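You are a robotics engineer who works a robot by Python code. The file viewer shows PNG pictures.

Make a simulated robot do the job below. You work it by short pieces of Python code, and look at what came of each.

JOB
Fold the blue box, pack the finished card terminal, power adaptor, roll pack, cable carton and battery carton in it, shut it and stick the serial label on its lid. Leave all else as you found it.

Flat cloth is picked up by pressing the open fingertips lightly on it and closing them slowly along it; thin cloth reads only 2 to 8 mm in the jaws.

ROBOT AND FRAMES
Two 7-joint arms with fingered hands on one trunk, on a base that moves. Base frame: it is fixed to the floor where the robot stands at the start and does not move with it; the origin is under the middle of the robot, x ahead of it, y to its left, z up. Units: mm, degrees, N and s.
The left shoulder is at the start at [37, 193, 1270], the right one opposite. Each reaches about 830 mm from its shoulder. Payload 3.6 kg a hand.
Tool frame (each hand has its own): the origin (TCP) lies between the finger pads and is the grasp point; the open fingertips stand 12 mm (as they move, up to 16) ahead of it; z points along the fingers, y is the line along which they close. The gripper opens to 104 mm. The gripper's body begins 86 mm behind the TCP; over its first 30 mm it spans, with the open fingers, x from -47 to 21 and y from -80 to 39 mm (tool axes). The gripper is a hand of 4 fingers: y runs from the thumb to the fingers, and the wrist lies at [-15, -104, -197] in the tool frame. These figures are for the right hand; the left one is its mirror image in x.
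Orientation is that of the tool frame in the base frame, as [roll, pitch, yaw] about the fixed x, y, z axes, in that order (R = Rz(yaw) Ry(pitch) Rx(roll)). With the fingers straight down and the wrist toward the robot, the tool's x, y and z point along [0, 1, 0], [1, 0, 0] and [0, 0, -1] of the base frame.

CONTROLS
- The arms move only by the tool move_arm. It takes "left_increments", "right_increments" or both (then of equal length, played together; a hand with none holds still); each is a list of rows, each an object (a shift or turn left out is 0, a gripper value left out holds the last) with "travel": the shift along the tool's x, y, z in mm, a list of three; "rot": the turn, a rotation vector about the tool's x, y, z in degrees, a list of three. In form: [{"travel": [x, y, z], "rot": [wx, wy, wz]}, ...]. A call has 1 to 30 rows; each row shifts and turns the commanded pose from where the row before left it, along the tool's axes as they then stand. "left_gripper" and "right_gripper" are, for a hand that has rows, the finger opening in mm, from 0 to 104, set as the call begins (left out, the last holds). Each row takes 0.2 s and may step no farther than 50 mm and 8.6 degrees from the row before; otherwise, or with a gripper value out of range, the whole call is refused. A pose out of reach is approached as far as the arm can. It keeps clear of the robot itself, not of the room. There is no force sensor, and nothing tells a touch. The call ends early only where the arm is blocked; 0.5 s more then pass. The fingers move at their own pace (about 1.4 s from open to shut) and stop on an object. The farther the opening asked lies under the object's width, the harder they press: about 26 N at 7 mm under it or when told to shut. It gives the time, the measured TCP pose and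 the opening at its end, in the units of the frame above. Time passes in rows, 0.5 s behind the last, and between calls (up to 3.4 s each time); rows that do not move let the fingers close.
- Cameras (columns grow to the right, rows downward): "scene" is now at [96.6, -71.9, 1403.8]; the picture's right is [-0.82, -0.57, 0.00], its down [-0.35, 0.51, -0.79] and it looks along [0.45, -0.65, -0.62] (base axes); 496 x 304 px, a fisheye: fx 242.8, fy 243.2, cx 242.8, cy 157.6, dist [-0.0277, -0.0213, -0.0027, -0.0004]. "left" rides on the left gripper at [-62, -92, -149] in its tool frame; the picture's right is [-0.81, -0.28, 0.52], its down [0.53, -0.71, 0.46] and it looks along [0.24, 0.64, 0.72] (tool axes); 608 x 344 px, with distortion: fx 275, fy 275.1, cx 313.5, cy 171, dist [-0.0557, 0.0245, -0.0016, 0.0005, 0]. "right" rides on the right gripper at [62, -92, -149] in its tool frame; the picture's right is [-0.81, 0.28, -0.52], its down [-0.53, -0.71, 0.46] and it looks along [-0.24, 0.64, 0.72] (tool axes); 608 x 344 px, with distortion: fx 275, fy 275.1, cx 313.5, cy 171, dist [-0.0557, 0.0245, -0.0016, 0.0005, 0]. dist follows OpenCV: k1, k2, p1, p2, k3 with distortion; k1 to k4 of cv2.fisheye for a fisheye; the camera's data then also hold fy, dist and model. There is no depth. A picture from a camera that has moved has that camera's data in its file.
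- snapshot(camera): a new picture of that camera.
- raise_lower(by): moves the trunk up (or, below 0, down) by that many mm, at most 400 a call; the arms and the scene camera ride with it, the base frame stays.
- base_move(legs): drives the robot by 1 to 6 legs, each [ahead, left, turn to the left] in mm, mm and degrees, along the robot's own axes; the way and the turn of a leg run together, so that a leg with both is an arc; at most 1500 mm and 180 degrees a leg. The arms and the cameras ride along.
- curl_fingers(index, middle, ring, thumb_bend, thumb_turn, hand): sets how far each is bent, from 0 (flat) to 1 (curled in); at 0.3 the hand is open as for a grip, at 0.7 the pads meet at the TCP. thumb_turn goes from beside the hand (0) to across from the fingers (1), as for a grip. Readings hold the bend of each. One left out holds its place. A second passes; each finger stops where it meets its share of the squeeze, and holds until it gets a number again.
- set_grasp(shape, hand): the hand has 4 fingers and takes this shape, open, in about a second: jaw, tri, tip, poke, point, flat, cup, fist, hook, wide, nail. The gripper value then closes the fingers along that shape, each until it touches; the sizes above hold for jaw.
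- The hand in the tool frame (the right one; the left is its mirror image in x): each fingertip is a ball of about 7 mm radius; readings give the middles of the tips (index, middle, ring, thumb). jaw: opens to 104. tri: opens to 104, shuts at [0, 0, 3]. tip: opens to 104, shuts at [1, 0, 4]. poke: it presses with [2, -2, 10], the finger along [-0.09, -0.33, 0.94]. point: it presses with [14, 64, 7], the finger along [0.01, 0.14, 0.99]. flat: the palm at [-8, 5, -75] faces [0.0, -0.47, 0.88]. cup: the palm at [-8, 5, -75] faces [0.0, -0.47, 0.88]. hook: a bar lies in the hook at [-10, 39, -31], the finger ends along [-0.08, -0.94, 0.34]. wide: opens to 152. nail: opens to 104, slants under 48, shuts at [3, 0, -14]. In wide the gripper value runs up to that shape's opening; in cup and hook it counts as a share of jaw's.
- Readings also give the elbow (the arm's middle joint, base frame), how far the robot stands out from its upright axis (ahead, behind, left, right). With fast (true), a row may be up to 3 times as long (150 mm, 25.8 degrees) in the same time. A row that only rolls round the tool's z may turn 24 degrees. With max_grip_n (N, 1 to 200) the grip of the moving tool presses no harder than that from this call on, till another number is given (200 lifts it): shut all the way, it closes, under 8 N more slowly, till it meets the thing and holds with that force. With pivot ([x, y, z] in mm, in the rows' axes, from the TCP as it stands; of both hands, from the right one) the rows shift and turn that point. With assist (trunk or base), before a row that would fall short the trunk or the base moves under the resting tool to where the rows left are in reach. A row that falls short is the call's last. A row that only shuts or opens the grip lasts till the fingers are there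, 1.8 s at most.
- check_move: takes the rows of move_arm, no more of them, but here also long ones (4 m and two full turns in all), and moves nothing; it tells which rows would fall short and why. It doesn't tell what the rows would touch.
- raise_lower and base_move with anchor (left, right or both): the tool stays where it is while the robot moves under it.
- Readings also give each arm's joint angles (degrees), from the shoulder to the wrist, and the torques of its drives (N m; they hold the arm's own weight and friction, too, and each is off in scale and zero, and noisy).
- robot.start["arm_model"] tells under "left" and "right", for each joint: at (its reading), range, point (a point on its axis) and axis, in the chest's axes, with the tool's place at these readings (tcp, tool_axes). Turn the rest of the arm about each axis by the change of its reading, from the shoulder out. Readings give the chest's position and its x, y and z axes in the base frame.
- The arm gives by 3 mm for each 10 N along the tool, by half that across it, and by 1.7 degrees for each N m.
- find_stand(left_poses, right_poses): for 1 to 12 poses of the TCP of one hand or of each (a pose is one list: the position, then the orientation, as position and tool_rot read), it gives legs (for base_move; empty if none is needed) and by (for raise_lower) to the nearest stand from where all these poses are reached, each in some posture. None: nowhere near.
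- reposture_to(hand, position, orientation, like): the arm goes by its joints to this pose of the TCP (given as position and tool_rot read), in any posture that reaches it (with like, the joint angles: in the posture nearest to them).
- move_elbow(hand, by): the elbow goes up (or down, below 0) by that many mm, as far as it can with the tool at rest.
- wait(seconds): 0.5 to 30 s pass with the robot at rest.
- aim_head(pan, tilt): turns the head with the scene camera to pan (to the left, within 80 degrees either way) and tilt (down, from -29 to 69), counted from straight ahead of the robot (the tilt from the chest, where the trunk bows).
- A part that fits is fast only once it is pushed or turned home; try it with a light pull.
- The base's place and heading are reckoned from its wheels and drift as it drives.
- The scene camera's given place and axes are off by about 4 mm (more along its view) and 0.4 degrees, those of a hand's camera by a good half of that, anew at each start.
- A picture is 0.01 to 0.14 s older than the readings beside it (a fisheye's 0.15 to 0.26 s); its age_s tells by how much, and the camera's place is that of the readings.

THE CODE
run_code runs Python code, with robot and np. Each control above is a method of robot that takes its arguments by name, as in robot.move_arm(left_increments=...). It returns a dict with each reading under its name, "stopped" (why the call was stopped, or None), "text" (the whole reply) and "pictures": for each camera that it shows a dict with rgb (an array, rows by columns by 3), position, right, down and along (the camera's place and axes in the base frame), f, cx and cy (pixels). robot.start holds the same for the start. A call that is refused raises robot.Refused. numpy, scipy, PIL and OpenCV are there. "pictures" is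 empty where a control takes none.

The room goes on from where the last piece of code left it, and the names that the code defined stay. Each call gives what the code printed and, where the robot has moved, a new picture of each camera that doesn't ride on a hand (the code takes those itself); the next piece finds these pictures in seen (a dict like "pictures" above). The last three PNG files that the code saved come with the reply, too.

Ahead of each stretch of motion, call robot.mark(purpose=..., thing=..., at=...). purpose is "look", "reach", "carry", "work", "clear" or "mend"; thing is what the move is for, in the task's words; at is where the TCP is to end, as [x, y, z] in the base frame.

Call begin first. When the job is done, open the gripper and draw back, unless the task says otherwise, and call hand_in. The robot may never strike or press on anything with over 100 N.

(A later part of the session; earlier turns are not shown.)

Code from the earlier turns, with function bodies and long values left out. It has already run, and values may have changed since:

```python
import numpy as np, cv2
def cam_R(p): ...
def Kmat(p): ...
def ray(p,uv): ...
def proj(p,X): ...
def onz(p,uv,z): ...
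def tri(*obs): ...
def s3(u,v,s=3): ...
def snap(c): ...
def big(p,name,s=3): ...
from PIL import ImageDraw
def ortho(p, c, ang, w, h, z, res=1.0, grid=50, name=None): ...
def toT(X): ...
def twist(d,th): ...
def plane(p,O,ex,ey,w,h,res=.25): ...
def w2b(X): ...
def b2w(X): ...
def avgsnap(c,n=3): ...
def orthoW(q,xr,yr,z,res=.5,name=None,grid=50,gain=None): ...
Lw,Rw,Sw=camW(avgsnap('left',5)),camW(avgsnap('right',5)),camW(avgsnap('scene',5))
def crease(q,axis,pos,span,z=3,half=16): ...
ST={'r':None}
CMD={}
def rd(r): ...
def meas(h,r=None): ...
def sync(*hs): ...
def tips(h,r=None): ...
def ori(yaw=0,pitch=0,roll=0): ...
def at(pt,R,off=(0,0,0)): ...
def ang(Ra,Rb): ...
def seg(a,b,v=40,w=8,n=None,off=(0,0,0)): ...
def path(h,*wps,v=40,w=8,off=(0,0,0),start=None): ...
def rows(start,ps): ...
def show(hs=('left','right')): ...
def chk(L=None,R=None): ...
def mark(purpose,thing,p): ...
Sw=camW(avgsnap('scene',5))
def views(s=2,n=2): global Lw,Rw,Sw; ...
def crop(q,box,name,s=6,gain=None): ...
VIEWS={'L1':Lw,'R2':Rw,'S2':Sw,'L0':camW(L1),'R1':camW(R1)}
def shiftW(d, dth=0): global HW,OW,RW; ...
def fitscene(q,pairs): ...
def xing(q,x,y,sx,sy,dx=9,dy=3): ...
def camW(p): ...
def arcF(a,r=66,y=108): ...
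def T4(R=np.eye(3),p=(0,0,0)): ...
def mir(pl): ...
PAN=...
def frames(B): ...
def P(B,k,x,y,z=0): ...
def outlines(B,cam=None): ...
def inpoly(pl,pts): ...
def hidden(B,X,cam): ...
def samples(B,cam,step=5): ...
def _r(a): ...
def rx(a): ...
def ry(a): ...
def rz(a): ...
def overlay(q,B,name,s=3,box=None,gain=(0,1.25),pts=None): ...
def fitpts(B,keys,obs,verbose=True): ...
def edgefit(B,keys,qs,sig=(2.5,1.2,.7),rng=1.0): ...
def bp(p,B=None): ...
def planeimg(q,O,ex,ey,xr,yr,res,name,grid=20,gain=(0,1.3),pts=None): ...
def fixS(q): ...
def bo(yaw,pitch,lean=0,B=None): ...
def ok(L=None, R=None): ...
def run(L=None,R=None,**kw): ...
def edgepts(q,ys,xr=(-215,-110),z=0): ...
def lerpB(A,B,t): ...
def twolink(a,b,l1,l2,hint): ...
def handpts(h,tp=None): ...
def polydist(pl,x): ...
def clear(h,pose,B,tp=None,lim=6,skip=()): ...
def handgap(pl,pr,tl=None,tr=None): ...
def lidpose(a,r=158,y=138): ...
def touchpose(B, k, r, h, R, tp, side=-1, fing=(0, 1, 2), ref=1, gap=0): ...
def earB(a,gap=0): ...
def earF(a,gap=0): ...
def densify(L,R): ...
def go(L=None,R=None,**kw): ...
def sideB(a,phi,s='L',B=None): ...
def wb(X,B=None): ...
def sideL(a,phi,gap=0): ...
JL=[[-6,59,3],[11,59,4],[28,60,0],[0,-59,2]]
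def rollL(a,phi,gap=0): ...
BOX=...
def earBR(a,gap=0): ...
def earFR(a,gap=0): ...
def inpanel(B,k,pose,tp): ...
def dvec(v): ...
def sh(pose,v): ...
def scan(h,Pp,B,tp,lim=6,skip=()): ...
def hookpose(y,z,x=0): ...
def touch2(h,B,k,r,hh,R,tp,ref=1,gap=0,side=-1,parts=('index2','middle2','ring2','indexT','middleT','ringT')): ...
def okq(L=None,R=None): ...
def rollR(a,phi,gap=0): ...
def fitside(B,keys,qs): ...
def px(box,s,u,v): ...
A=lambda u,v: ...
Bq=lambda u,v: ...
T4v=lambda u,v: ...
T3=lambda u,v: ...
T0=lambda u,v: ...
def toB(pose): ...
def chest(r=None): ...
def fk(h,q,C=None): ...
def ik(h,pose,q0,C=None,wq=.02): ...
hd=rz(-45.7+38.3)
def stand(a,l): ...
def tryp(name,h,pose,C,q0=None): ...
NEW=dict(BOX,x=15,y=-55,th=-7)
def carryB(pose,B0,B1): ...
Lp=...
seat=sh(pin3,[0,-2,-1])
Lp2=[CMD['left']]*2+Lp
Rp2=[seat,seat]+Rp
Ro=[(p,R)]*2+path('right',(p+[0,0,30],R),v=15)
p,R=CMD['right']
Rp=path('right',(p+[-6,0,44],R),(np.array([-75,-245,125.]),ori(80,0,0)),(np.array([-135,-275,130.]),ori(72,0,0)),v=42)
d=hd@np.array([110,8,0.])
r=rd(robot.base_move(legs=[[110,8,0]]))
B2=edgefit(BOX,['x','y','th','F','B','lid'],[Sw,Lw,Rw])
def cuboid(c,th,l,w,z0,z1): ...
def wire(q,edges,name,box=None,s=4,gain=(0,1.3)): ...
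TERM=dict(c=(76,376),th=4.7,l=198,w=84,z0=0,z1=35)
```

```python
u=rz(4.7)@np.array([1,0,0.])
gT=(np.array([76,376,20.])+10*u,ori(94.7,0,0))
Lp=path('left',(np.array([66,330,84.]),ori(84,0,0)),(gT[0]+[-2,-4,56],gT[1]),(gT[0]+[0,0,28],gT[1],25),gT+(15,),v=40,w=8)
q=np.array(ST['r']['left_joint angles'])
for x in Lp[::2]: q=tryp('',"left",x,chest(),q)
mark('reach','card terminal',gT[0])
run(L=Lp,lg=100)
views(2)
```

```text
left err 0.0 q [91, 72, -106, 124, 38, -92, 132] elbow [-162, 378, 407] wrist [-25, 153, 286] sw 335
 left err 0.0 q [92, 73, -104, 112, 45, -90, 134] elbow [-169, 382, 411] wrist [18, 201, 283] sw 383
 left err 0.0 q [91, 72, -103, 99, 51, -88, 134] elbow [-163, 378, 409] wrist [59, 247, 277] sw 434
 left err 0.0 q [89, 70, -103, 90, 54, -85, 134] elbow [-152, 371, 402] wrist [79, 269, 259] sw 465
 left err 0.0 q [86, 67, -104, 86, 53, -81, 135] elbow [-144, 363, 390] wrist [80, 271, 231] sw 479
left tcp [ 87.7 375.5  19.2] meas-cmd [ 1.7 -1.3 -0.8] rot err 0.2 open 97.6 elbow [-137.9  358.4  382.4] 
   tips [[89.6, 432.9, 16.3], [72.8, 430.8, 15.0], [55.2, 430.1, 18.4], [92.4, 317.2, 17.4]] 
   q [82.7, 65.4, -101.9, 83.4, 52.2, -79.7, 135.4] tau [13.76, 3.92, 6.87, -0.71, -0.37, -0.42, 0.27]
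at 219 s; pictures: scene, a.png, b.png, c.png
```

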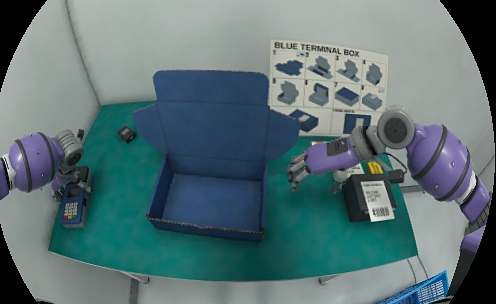

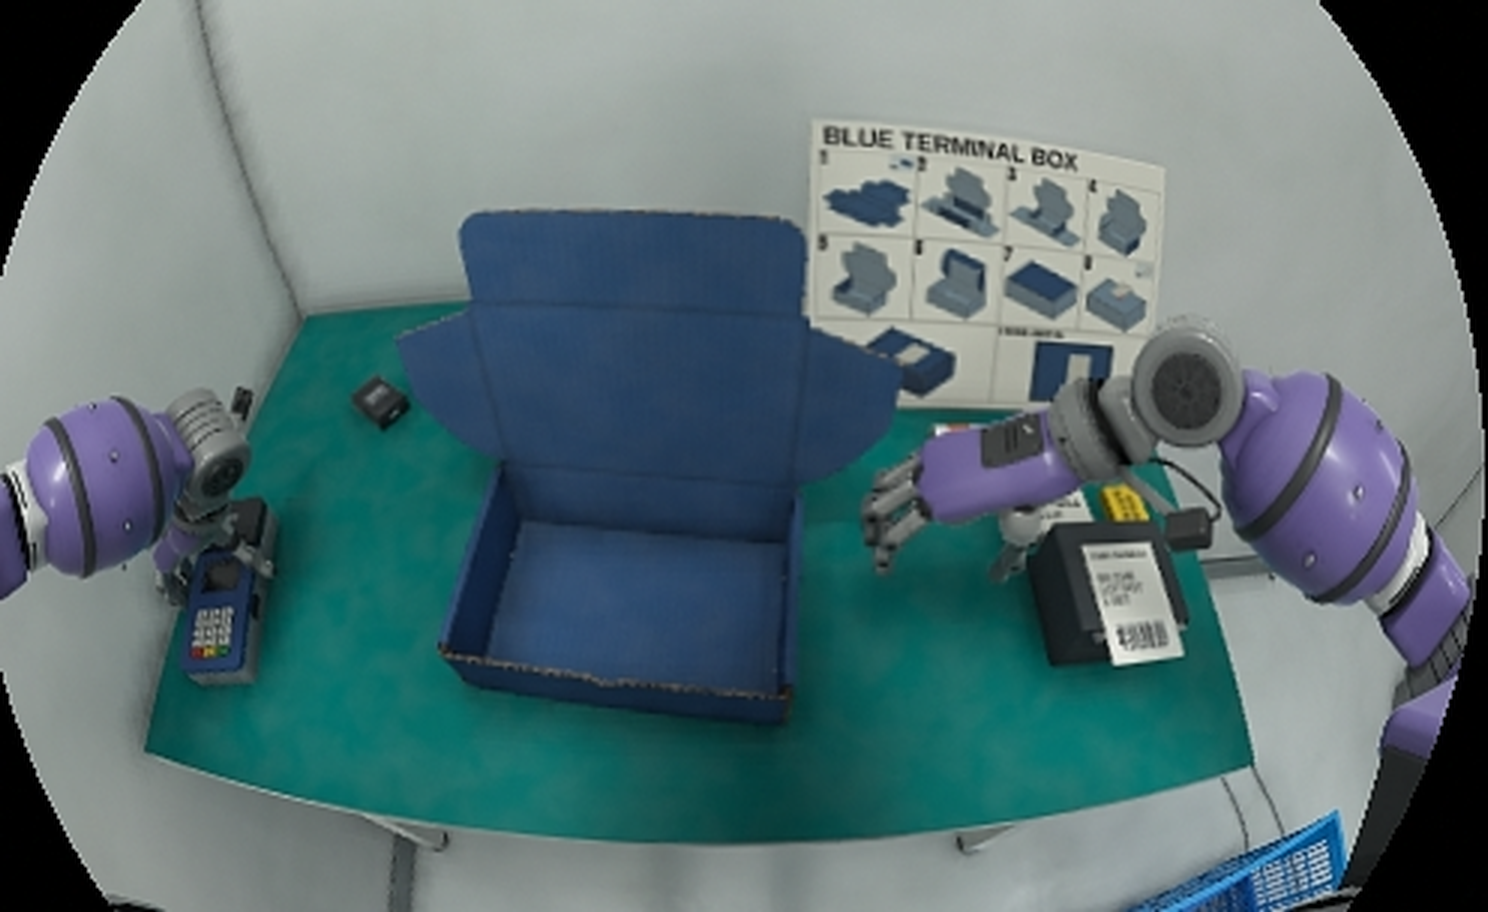

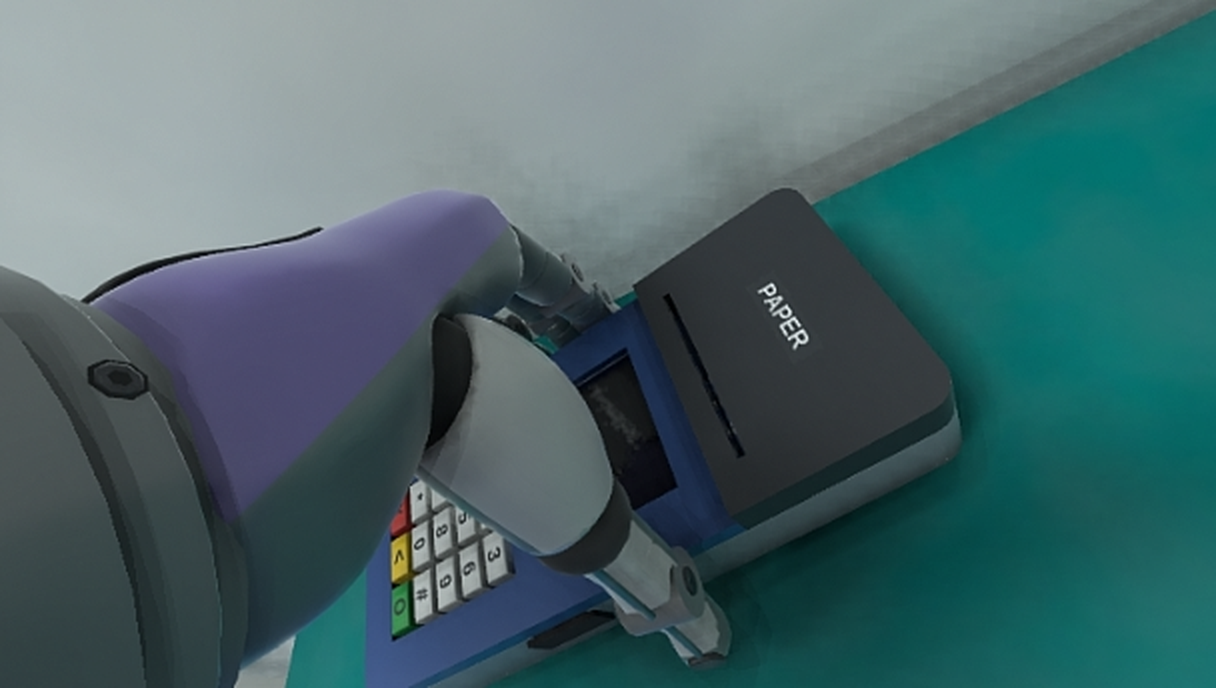

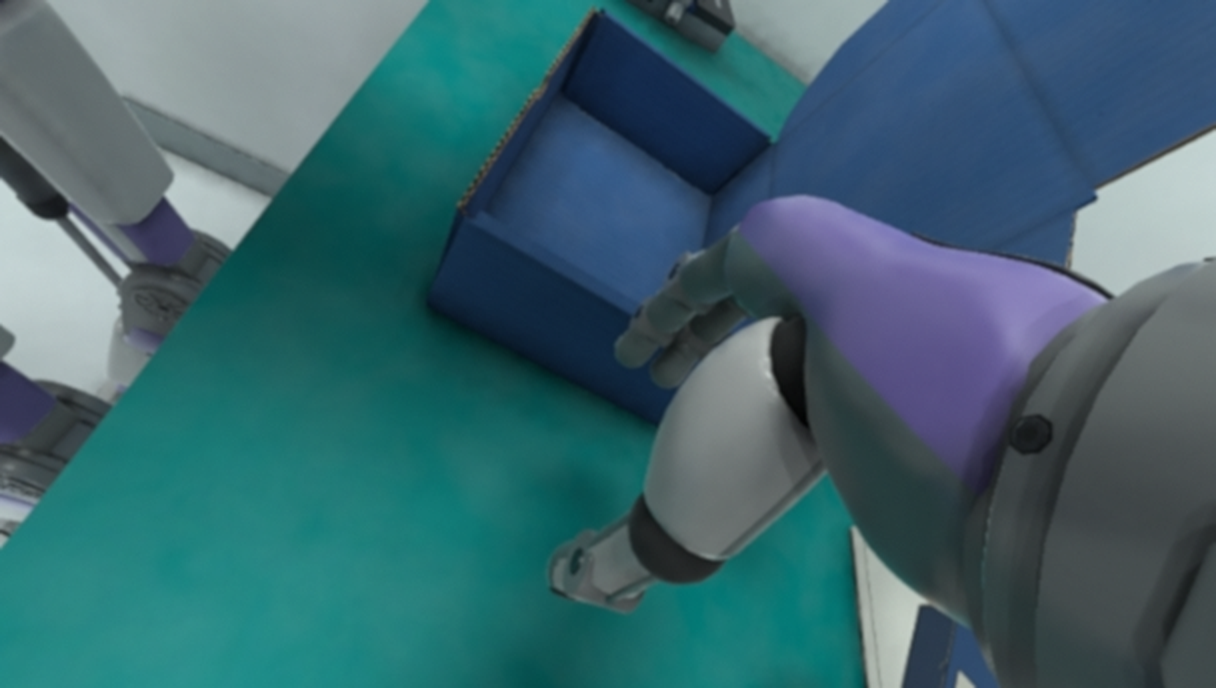

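```python
go(L=[gT],lg=0); print(ST['r']['left_fingertips'])
Lp=path('left',(gT[0]+[0,-3,12],gT[1],8),(gT[0]+[-2,-20,45],gT[1],20))
mark('carry','card terminal',bp([-26,0,23]))
go(L=Lp); print(ST['r']['left_fingertips'])
views(2)
def held(h,edges_tool):
    p,R=meas(h); return [(p+R@a,p+R@b) for a,b in edges_tool]
def totool(pose,edges): return [(pose[1].T@(a-pose[0]),pose[1].T@(b-pose[0])) for a,b in edges]
ET=totool(gT,cuboid(**TERM))
wire(Lw,held('left',ET),'b.png'); wire(Sw,held('left',ET),'a.png')
```

```text
left tcp [ 85.9 376.   19.7] meas-cmd [-0.1 -0.8 -0.3] rot err 0.2 open 85.7 elbow [-137.9  358.4  382.4] 
   tips [[87.4, 422.3, 15.4], [71.4, 421.0, 15.6], [55.6, 419.4, 19.4], [90.7, 321.1, 17.1]] 
   q [82.7, 65.5, -101.9, 83.4, 52.1, -79.7, 135.4] tau [14.69, 3.0, 6.97, 0.28, -0.08, -0.28, 0.25]
[[-5.2, 46.0, 4.2], [10.9, 46.0, 4.0], [26.7, 45.7, 0.2], [-0.4, -55.1, 2.7]]
left tcp [ 83.4 354.5  65.5] meas-cmd [-0.5 -2.3  0.5] rot err 0.3 open 83.2 elbow [-149.3  370.5  403. ] 
   tips [[86.0, 399.5, 61.9], [69.0, 399.5, 61.3], [53.2, 397.9, 65.0], [88.0, 306.4, 62.1]] 
   q [89.1, 68.9, -102.3, 92.8, 53.4, -87.4, 136.4] tau [16.04, 2.72, 8.36, -0.27, -0.41, -0.59, 0.24]
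[[-6.1, 44.7, 3.5], [10.9, 46.0, 4.0], [26.7, 45.7, 0.2], [-0.8, -48.3, 3.6]]
at 221 s; pictures: scene, c.png, b.png, a.png
```

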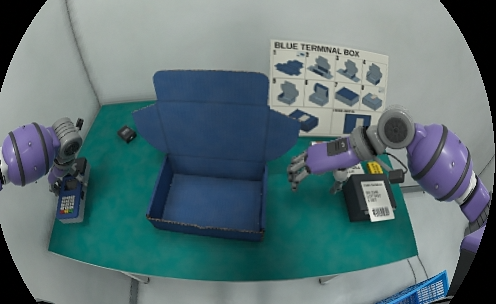

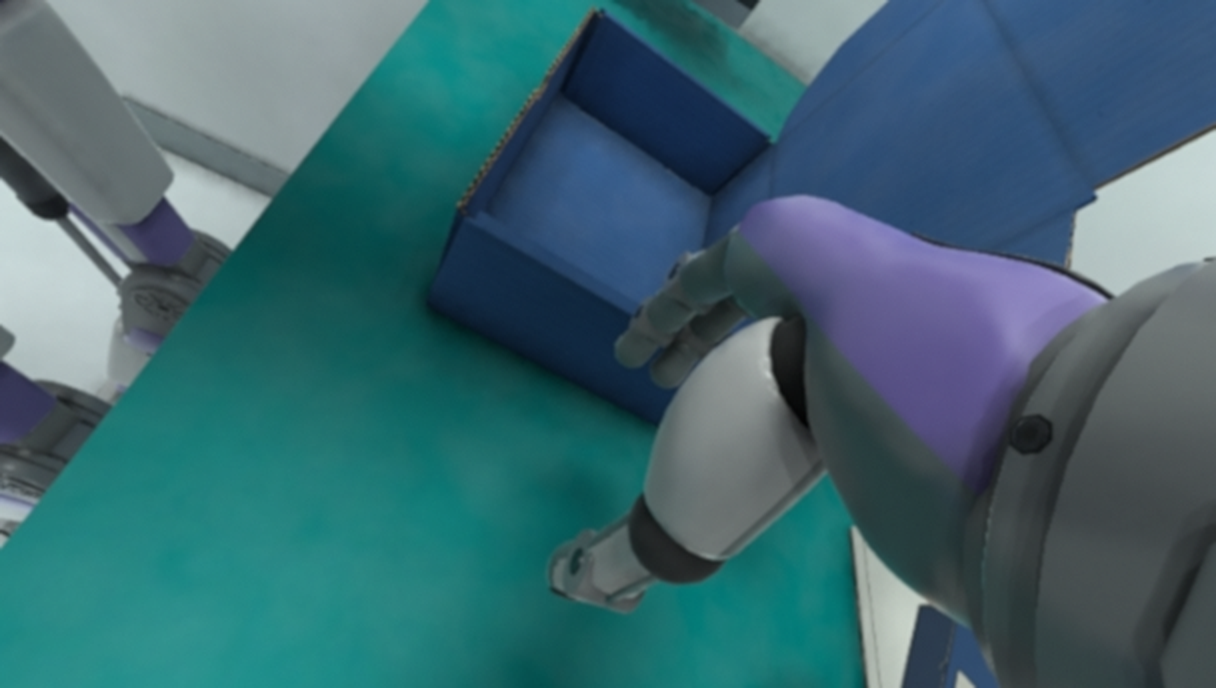

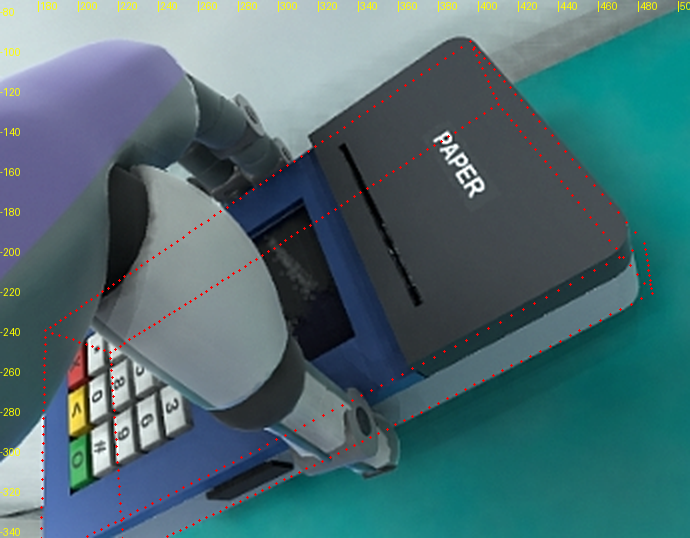

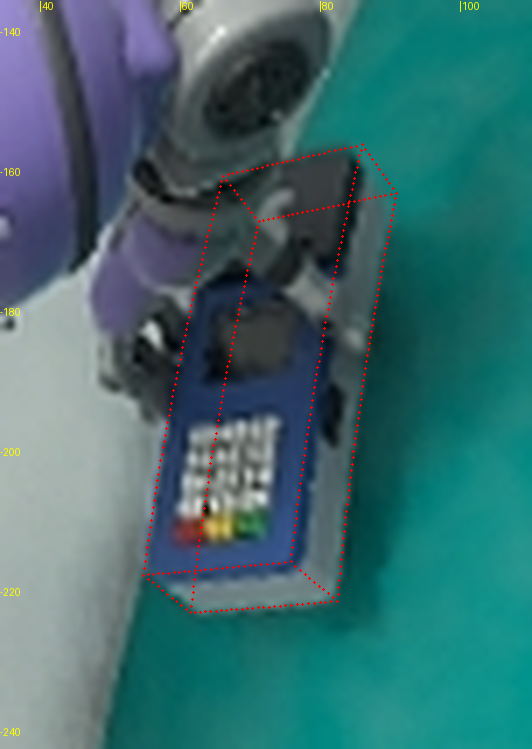

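```python
def epts(E,st=6): return np.vstack([a+np.linspace(0,1,max(2,int(np.linalg.norm(b-a)/st)))[:,None]*(b-a) for a,b in E])
def objclear(pose,E,B,lim=10):
    X=pose[0]+epts(E)@pose[1].T; F=frames(B); out={}
    for k,v in PAN.items():
        d=polydist(v[3],(X-F[k][:3,3])@F[k][:3,:3]).min()
        if d<lim: out[k]=round(float(d),1)
    return out
pT=(bp([-24,-10,22.5]),bo(0,0,0))
Lp=path('left',(np.array([38,280,105.]),ori(72,0,0)),(np.array([2,170,120.]),ori(38,0,0)),(bp([-30,50,120]),bo(14,0,0)),sh(pT,[0,0,94]),v=40,w=8)
Ld=path('left',sh(pT,[0,0,70]),sh(pT,[0,0,14]),pT+(6,),v=22,start=Lp[-1])
tp=ST['r']['left_fingertips']; q=np.array(ST['r']['left_joint angles'])
for i,x in enumerate(Lp+Ld):
    q,e,pts=ik('left',x,q); print(i,wb(x[0]).round(),objclear(x,ET,BOX,16),{str(k):v for k,v in clear('left',x,BOX,tp,5).items()},'e%.1f'%e,q[[3,5]].round(),pts[3].round())
print(okq(L=Lp+Ld))
```

```text
0 [-45. 384.  78.] {} {} e0.0 [103. -89.] [-161.  377.  408.]
1 [-54. 356.  92.] {} {} e0.0 [112. -91.] [-171.  384.  413.]
2 [-63. 327. 105.] {} {} e0.0 [121. -93.] [-180.  388.  417.]
3 [-65. 304. 108.] {} {} e0.0 [125. -93.] [-180.  388.  417.]
4 [-67. 281. 111.] {} {} e0.0 [130. -93.] [-178.  387.  416.]
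5 [-70. 258. 114.] {} {} e0.0 [134. -93.] [-176.  386.  414.]
6 [-72. 235. 117.] {} {} e0.0 [137. -93.] [-172.  384.  413.]
7 [-74. 212. 120.] {'SL': 15.9, 'IL': 15.9} {} e0.0 [140. -92.] [-166.  380.  411.]
8 [-65. 180. 120.] {'SL': 15.9, 'IL': 15.9} {} e0.0 [141. -92.] [-145.  367.  405.]
9 [-56. 147. 120.] {'F': 15.7, 'SL': 15.9} {} e0.0 [141. -92.] [-125.  352.  399.]
10 [-48. 115. 120.] {'F': 15.7, 'SL': 15.9, 'IL': 15.9} {} e0.0 [141. -91.] [-105.  334.  395.]
11 [-39.  82. 120.] {'F': 15.7, 'SL': 15.9} {} e0.0 [140. -90.] [-87. 315. 391.]
12 [-30.  50. 120.] {'F': 15.7, 'SL': 15.9} {} e0.0 [138. -87.] [-70. 294. 389.]
13 [-27.  20. 118.] {'OL': 14.3, 'SL': 14.1, 'IL': 14.1} {} e0.0 [137. -85.] [-58. 276. 387.]
14 [-24. -10. 116.] {} {} e0.0 [135. -82.] [-46. 256. 385.]
15 [-24. -10. 104.] {} {} e0.0 [134. -82.] [-47. 255. 378.]
16 [-24. -10.  92.] {} {} e0.0 [132. -81.] [-48. 254. 372.]
17 [-24. -10.  74.] {} {} e0.0 [130. -79.] [-50. 251. 362.]
18 [-24. -10.  55.] {} {'thumb2/F': 4} e0.0 [127. -78.] [-52. 248. 352.]
19 [-24. -10.  36.] {'base': 13.5} {'thumb1/F': 0, 'thumb2/F': 2} e0.0 [125. -76.] [-54. 245. 342.]
20 [-24. -10.  32.] {'base': 8.8} {'thumb1/F': -3, 'thumb2/F': 1} e0.0 [124. -76.] [-55. 244. 340.]
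21 [-24. -10.  27.] {'base': 4.2} {'thumb1/F': -4, 'thumb2/F': 0} e0.0 [123. -75.] [-55. 244. 337.]
22 [-24. -10.  22.] {'base': -0.5} {'thumb1/F': -4, 'thumb2/F': 0} e0.0 [123. -75.] [-56. 243. 335.]
ok
at 221 s; pictures: scene
```

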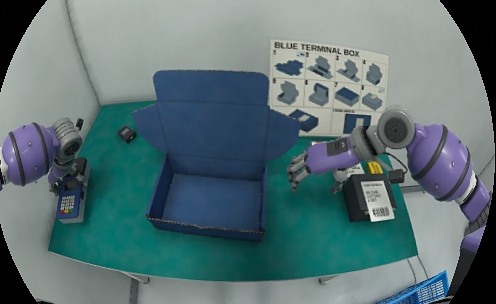

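```python
go(L=Lp+Ld[:3])
views(2)
wire(Rw,held('left',ET),'c.png',box=(150,0,450,200),s=4); overlay(Sw,BOX,'a.png',3); overlay(Lw,BOX,'b.png',2)
```

```text
left tcp [  1.3 -59.6  73.1] meas-cmd [ 0.2 -2.  -0.7] rot err 0.1 open 82.7 elbow [-48.1 250.1 363.9] 
   tips [[43.0, -75.3, 69.0], [47.5, -58.9, 69.2], [50.4, -42.4, 72.3], [-46.6, -49.0, 69.1]] 
   q [89.7, 39.0, -112.6, 129.8, 19.7, -79.1, 101.5] tau [17.56, 0.79, 8.28, 2.43, -0.73, -0.28, 0.28]
at 226 s; pictures: scene, c.png, a.png, b.png
```

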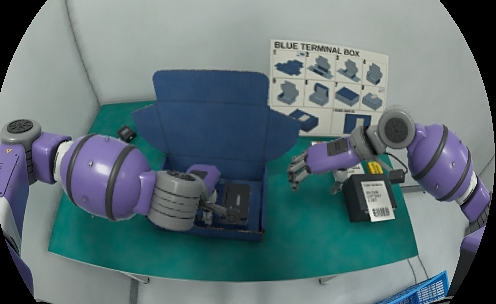

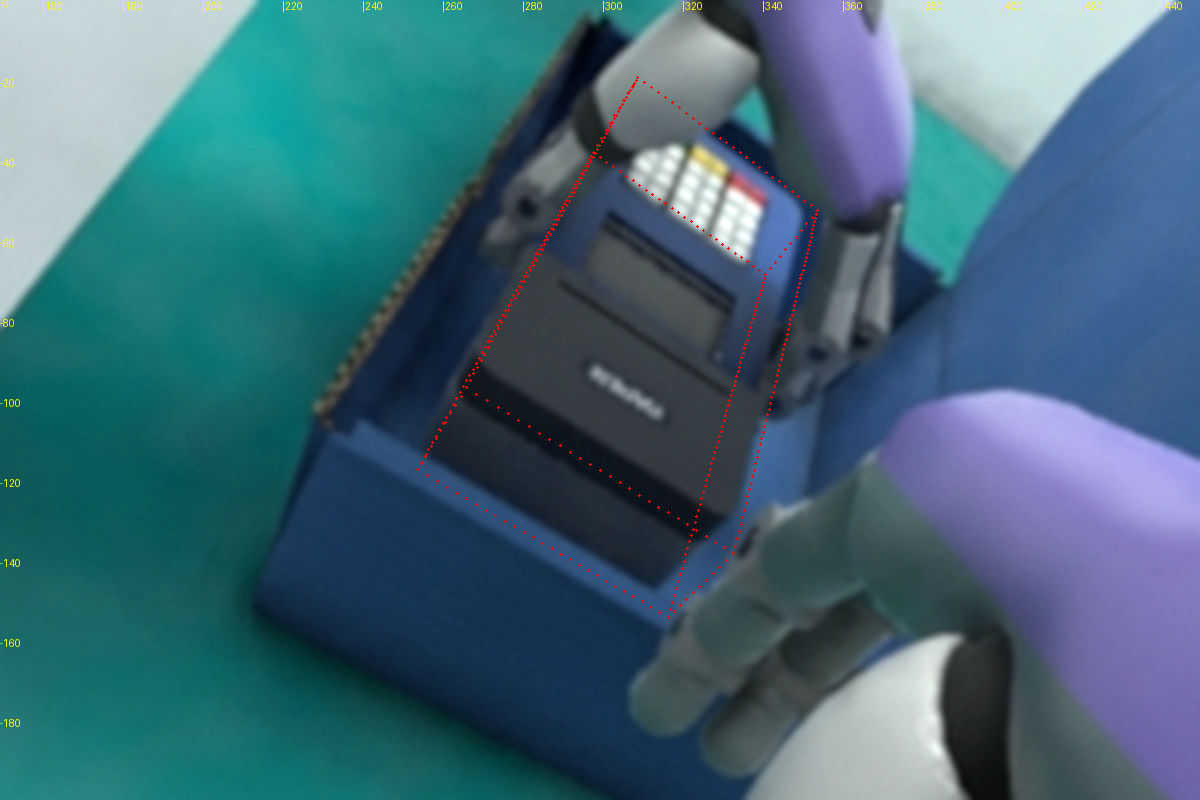

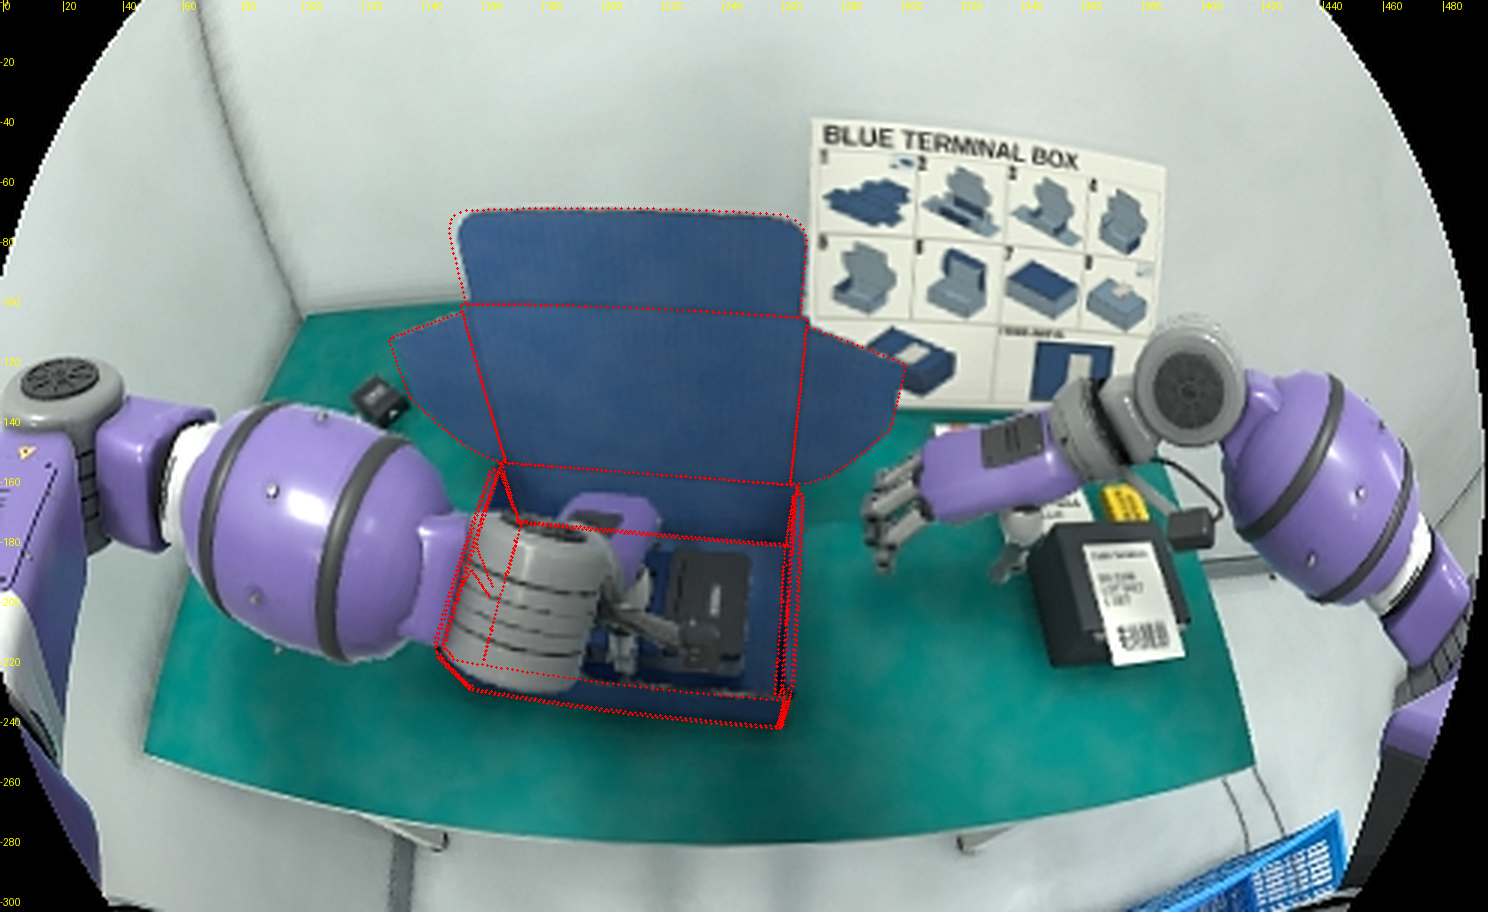

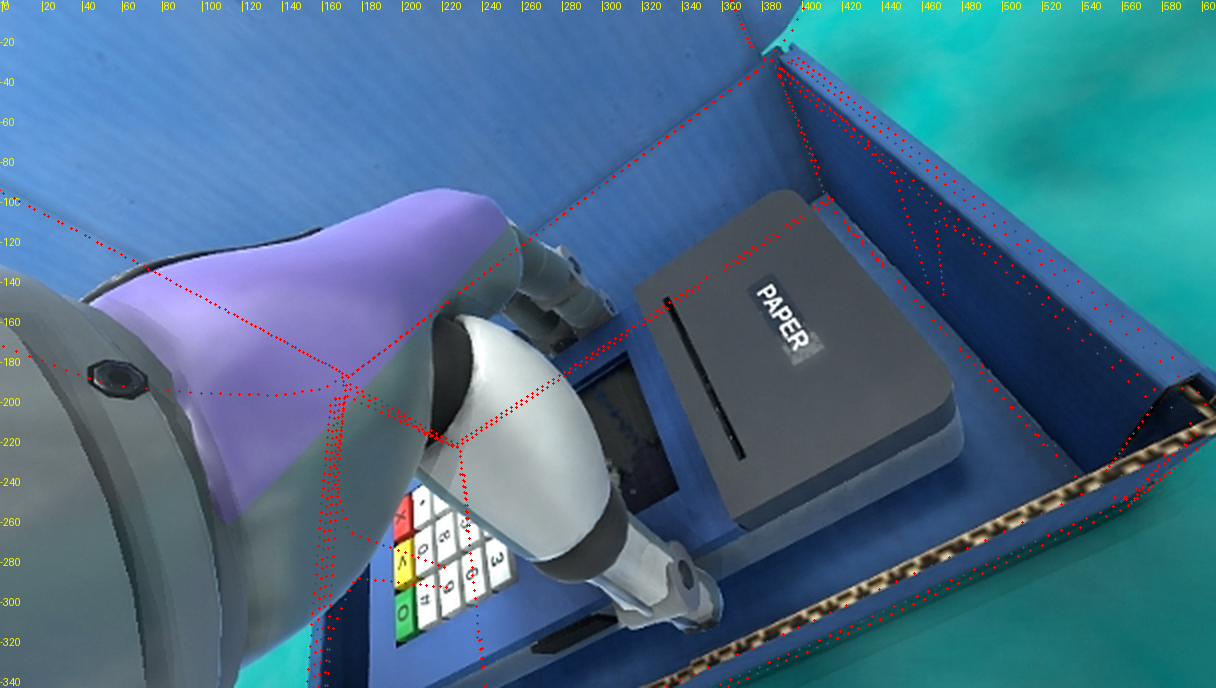

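```python
pT=(bp([-23.5,-8,23]),bo(0,0,0))
go(L=path('left',sh(pT,[0,0,13]),pT+(6,),v=20))
mark('clear','card terminal',pT[0]+[0,0,90])
go(L=[pT]*3,lg=94); print(ST['r']['left_fingertips'])
Lu=path('left',sh(pT,[1,0,22])+(12,),sh(pT,[3,4,88]),v=34)
go(L=Lu)
views(2)
B2=edgefit(BOX,['x','y','th','F','B','lid'],[Sw,Lw,Rw])
```

```text
left tcp [  2.2 -56.8  25.3] meas-cmd [ 0.2 -1.1  2.3] rot err 0.2 open 82.5 elbow [-58.6 245.2 336.5] 
   tips [[44.0, -72.5, 21.3], [48.5, -56.1, 21.4], [51.3, -39.6, 24.6], [-45.8, -45.6, 22.0]] 
   q [84.0, 37.6, -115.1, 122.7, 12.8, -74.5, 103.2] tau [16.4, 1.11, 7.26, 2.34, -0.42, -0.19, 0.21]
left tcp [  2.2 -56.9  22. ] meas-cmd [ 0.2 -1.2 -1. ] rot err 0.1 open 87.3 elbow [-56.1 242.9 332.9] 
   tips [[49.7, -73.9, 17.5], [54.4, -57.3, 17.8], [57.5, -41.4, 21.2], [-50.3, -46.1, 19.1]] 
   q [83.9, 37.5, -115.1, 122.5, 13.0, -74.4, 103.1] tau [14.55, 0.64, 6.74, 2.93, -0.09, -0.14, 0.23]
[[-6.0, 50.1, 4.4], [11.2, 51.0, 4.1], [27.4, 50.5, 0.7], [-1.1, -53.6, 3.0]]
left tcp [  4.  -53.2 109.7] meas-cmd [-1.8 -0.7 -1.3] rot err 0.2 open 94.5 elbow [-49.  262.2 385.1] 
   tips [[54.6, -71.1, 106.1], [59.0, -54.6, 106.1], [64.2, -38.2, 109.4], [-48.8, -41.2, 106.1]] 
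   q [94.0, 41.4, -110.0, 133.9, 25.3, -80.8, 99.4] tau [15.16, 0.68, 7.14, 1.86, -0.43, -0.15, 0.22]
{'x': 27.9, 'y': -54.4, 'th': -12.9, 'F': 85.0, 'B': 83.3, 'lid': 3.9}
at 230 s; pictures: scene, a.png, b.png, c.png
```

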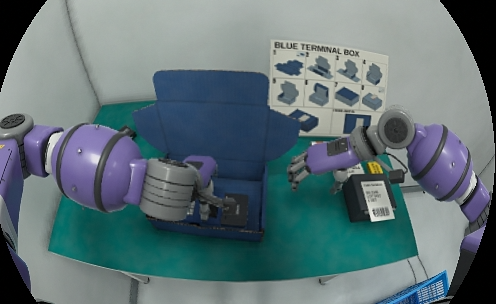

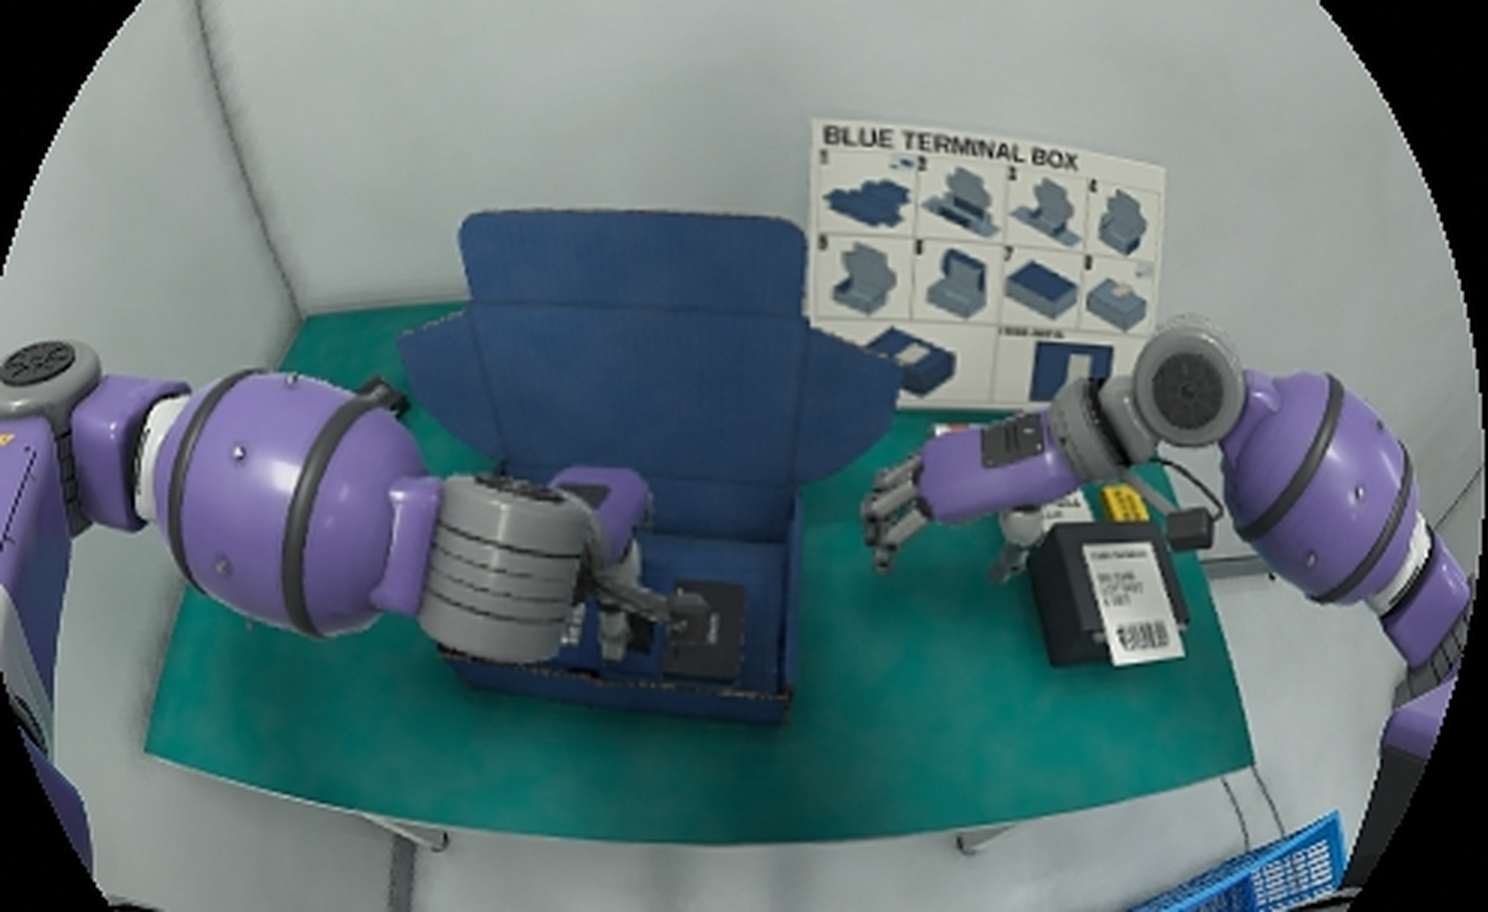

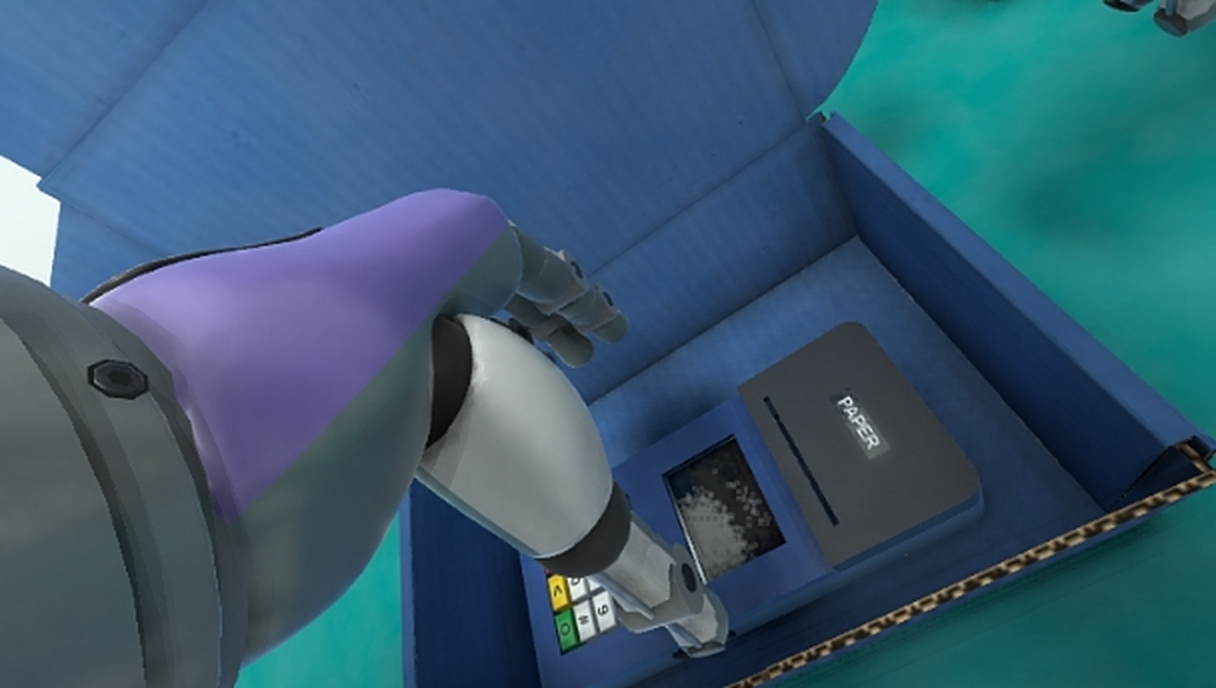

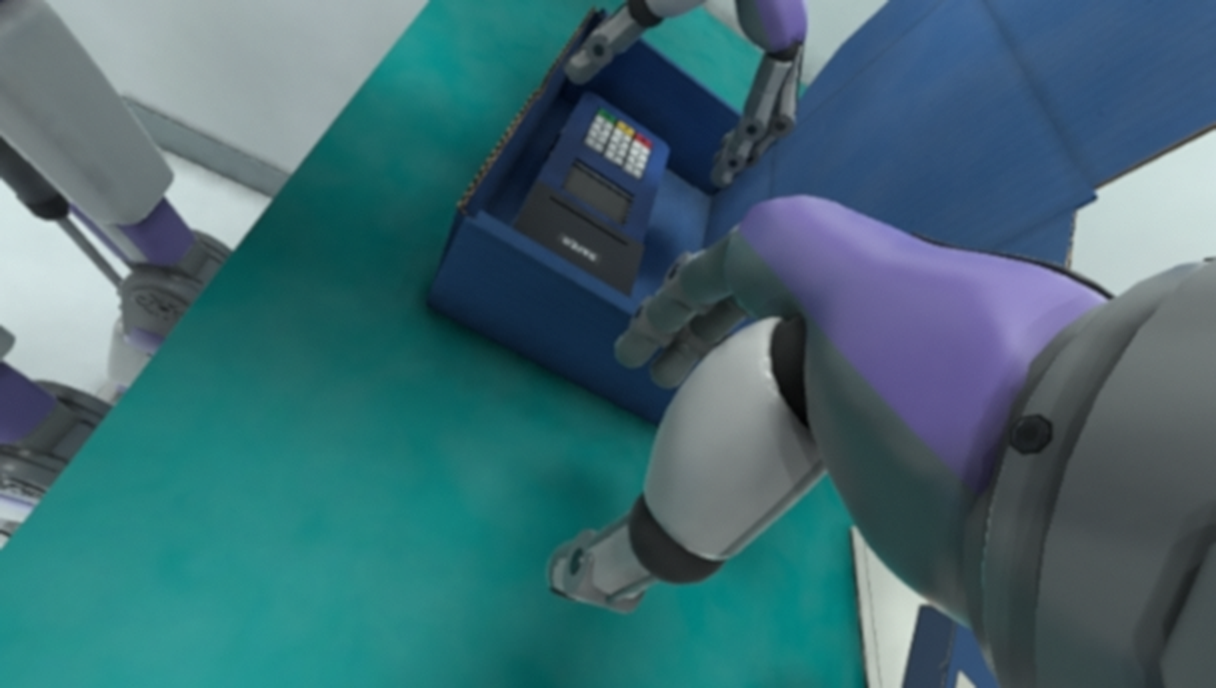

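```python
BOX.update(x=27.3,y=-53.8,th=-12.9,F=86,B=83.5,lid=3.5)
print('term far edge (box)',wb(onz(Lw,[(369,192),(422,161)],43)).round(1),'near edge',wb(onz(Lw,[(414,282),(487,246)],43)).round(1), 'floor corner',wb(onz(Lw,[(429,118),(310,194),(551,252)],3)).round(1))
print('right cam',wb(onz(Rw,[(322.5,122),(315.5,146)],43)).round(1),wb(onz(Rw,[(269,90.5)],43)).round(1))
AD=dict(c=(322,226),th=48,l=62,w=45,z0=0,z1=24)
wire(VIEWS['L7'],cuboid(**AD),'a.png'); wire(VIEWS['S7'],cuboid(**AD),'b.png'); wire(VIEWS['S6'],cuboid(**AD),'c.png')
```

```text
term far edge (box) [[ 20.4 -34.8  43. ]
 [ 19.7 -88.   43. ]] near edge [[-64.3 -33.4  43. ]
 [-64.2 -88.6  43. ]] floor corner [[  86.9 -125.8    3. ]
 [  86.3   36.3    3. ]
 [ -77.6 -126.     3. ]]
right cam [[ 17.  -32.6  43. ]
 [ 17.1 -79.9  43. ]] [-65.7 -36.5  43. ]
at 230 s; pictures: a.png, b.png, c.png
```

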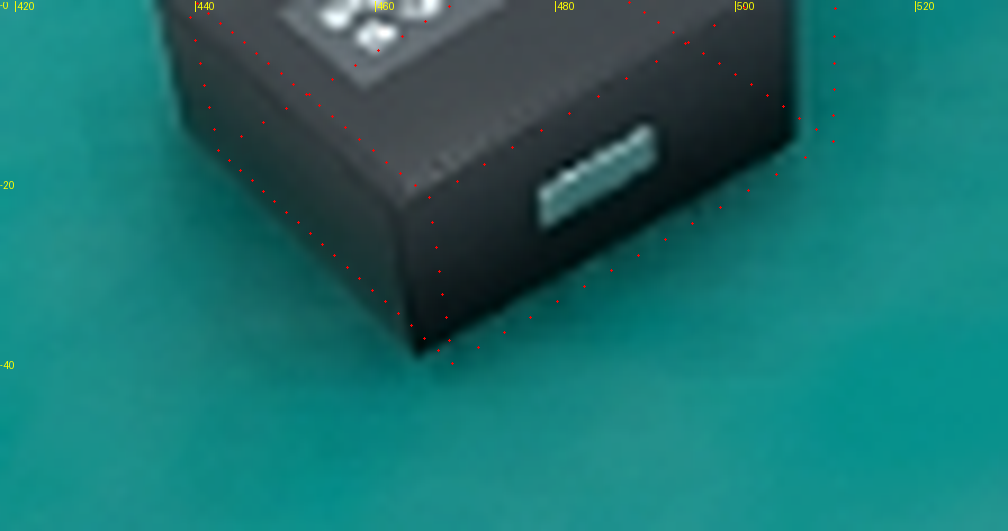

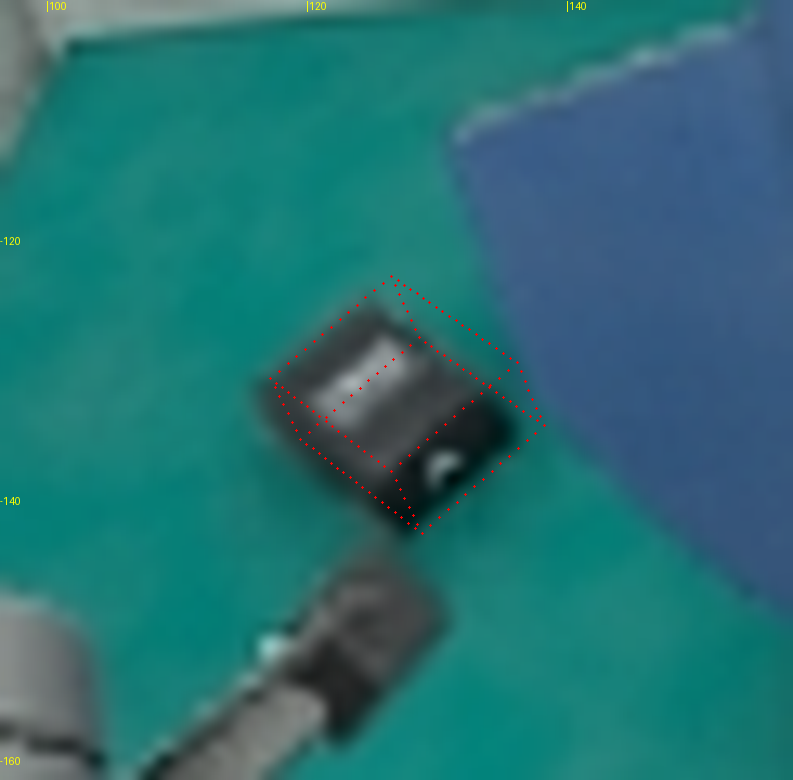

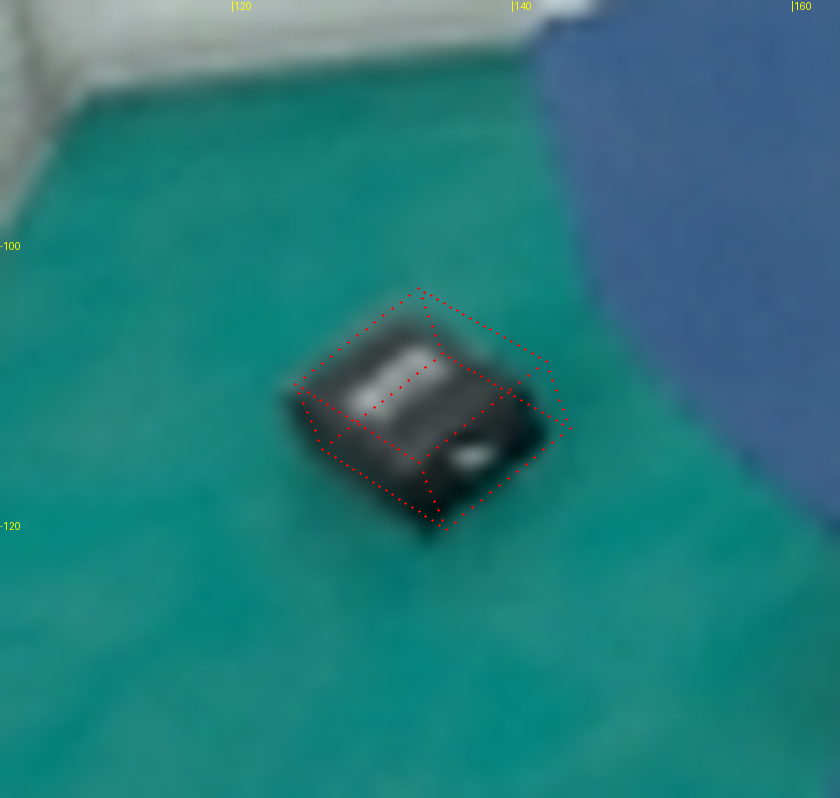

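```python
AD=dict(c=(320,231),th=48,l=62,w=43,z0=0,z1=24)
def gAd(AD,lean=30): 
    return (np.array([*AD['c'],15.5])+3*rz(AD['th'])[:,0],ori(AD['th']-90,0,lean))
gA=gAd(AD); print(gA[1].round(2))
sync('left')
Lp=path('left',(np.array([10,110,118.]),ori(-18,0,6)),(np.array([95,225,108.]),ori(-28,0,16)),(np.array([215,238,92.]),ori(-38,0,26)),(gA[0]+[-30,-4,58],gA[1]),v=45,w=8)
Ld=path('left',(gA[0]+[-5,-3,26],gA[1]),gA,v=20,start=Lp[-1])
q=np.array(ST['r']['left_joint angles'])
for i,x in enumerate(Lp+Ld):
    q,e,pts=ik('left',x,q)
    fa=np.linspace(pts[4],pts[5],12); F=frames(BOX); dfa=min(polydist(PAN[k][3],(fa-F[k][:3,3])@F[k][:3,:3]).min() for k in ('lid','tuck','DL'))
    print(i,x[0].round(),{str(k):v for k,v in clear('left',x,BOX,JL,15).items() if 'terminal' not in k},'e%.1f'%e,q.round(),pts[3].round(),'forearm',round(dfa))
print(okq(L=Lp+Ld))
```

```text
[[ 0.6  0.7  0.3]
 [ 0.6 -0.7  0.4]
 [ 0.5  0.  -0.9]]
0 [  6. -12. 112.] {} e0.0 [  96.   50. -112.  137.   24.  -77.   95.] [-71. 298. 395.] forearm 241
1 [  7.  28. 114.] {} e0.0 [  97.   58. -115.  139.   22.  -72.   89.] [-101.  334.  407.] forearm 249
2 [  9.  69. 116.] {} e0.0 [  99.   67. -117.  140.   22.  -66.   82.] [-138.  365.  417.] forearm 256
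3 [ 10. 110. 118.] {} e0.0 [ 101.   76. -118.  140.   23.  -60.   74.] [-180.  390.  425.] forearm 267
4 [ 31. 139. 116.] {} e0.0 [ 103.   79. -118.  135.   25.  -54.   65.] [-195.  397.  429.] forearm 260
5 [ 52. 168. 113.] {} e0.0 [ 104.   82. -119.  130.   28.  -49.   56.] [-206.  401.  431.] forearm 249
6 [ 74. 196. 110.] {} e0.0 [ 105.   83. -119.  125.   31.  -43.   48.] [-212.  403.  433.] forearm 241
7 [ 95. 225. 108.] {} e0.0 [ 106.   83. -119.  118.   35.  -38.   39.] [-214.  404.  434.] forearm 236
8 [135. 229. 103.] {} e0.0 [ 106.   77. -120.  110.   36.  -34.   36.] [-184.  392.  433.] forearm 208
9 [175. 234.  97.] {} e0.0 [ 106.   72. -120.  102.   37.  -30.   32.] [-156.  378.  432.] forearm 183
10 [215. 238.  92.] {} e0.0 [ 106.   65. -122.   92.   39.  -25.   27.] [-128.  359.  431.] forearm 163
11 [254. 234.  83.] {} e0.0 [ 105.   58. -123.   82.   42.  -20.   25.] [-98. 334. 426.] forearm 140
12 [292. 229.  74.] {} e0.0 [ 104.   49. -128.   69.   49.  -13.   21.] [-68. 300. 421.] forearm 125
13 [300. 230.  63.] {} e0.0 [ 103.   46. -130.   65.   51.  -10.   21.] [-60. 288. 415.] forearm 122
14 [309. 230.  52.] {} e0.0 [ 102.   43. -134.   60.   55.   -6.   21.] [-51. 272. 410.] forearm 122
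15 [317. 230.  42.] {} e0.0 [ 102.   38. -140.   54.   59.   -1.   24.] [-40. 253. 405.] forearm 122
16 [320. 232.  28.] {} e0.0 [ 100.   36. -143.   49.   60.    2.   26.] [-36. 241. 394.] forearm 124
17 [322. 233.  16.] {'index2/table': 12, 'indexT/table': 3, 'middleT/table': 11, 'thumbT/table': 7} e0.0 [  98.   33. -147.   44.   60.    5.   30.] [-33. 228. 381.] forearm 125
ok
at 230 s; pictures: scene
```

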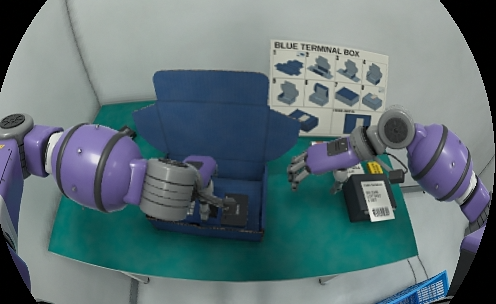

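```python
Lp=path('left',(np.array([20,95,118.]),ori(-10,0,8)),(np.array([105,198,108.]),ori(-16,0,19)),(np.array([215,226,92.]),ori(-32,0,27)),(gA[0]+[-30,-4,58],gA[1]),v=45,w=8)
scan('left',Lp,BOX,JL,lim=12); assert ok(L=Lp+Ld)
mark('reach','power adaptor',gA[0])
rd(robot.set_grasp(shape='tri',hand='left'))
go(L=Lp,lg=66); print(ST['r']['left_fingertips'])
views(2)
wire(Lw,cuboid(**AD),'c.png')
```

```text
left tcp [292.5 229.2  74.1] meas-cmd [ 0.5 -0.1  0.6] rot err 0.3 open 67.4 elbow [-65.5 298.9 420.8] 
   tips [[319.6, 198.9, 66.1], [329.5, 210.5, 74.7], [283.0, 230.1, 134.1], [262.6, 257.5, 71.8]] 
   q [104.7, 49.4, -128.5, 69.2, 49.9, -12.6, 20.6] tau [20.19, 0.52, 7.29, -1.36, 0.08, 0.05, 0.29]
[[-7.9, 40.4, 4.5], [9.6, 40.0, 4.7], [25.1, -7.9, -54.8], [-0.1, -41.2, 2.7]]
at 234 s; pictures: scene, a.png, b.png, c.png
```

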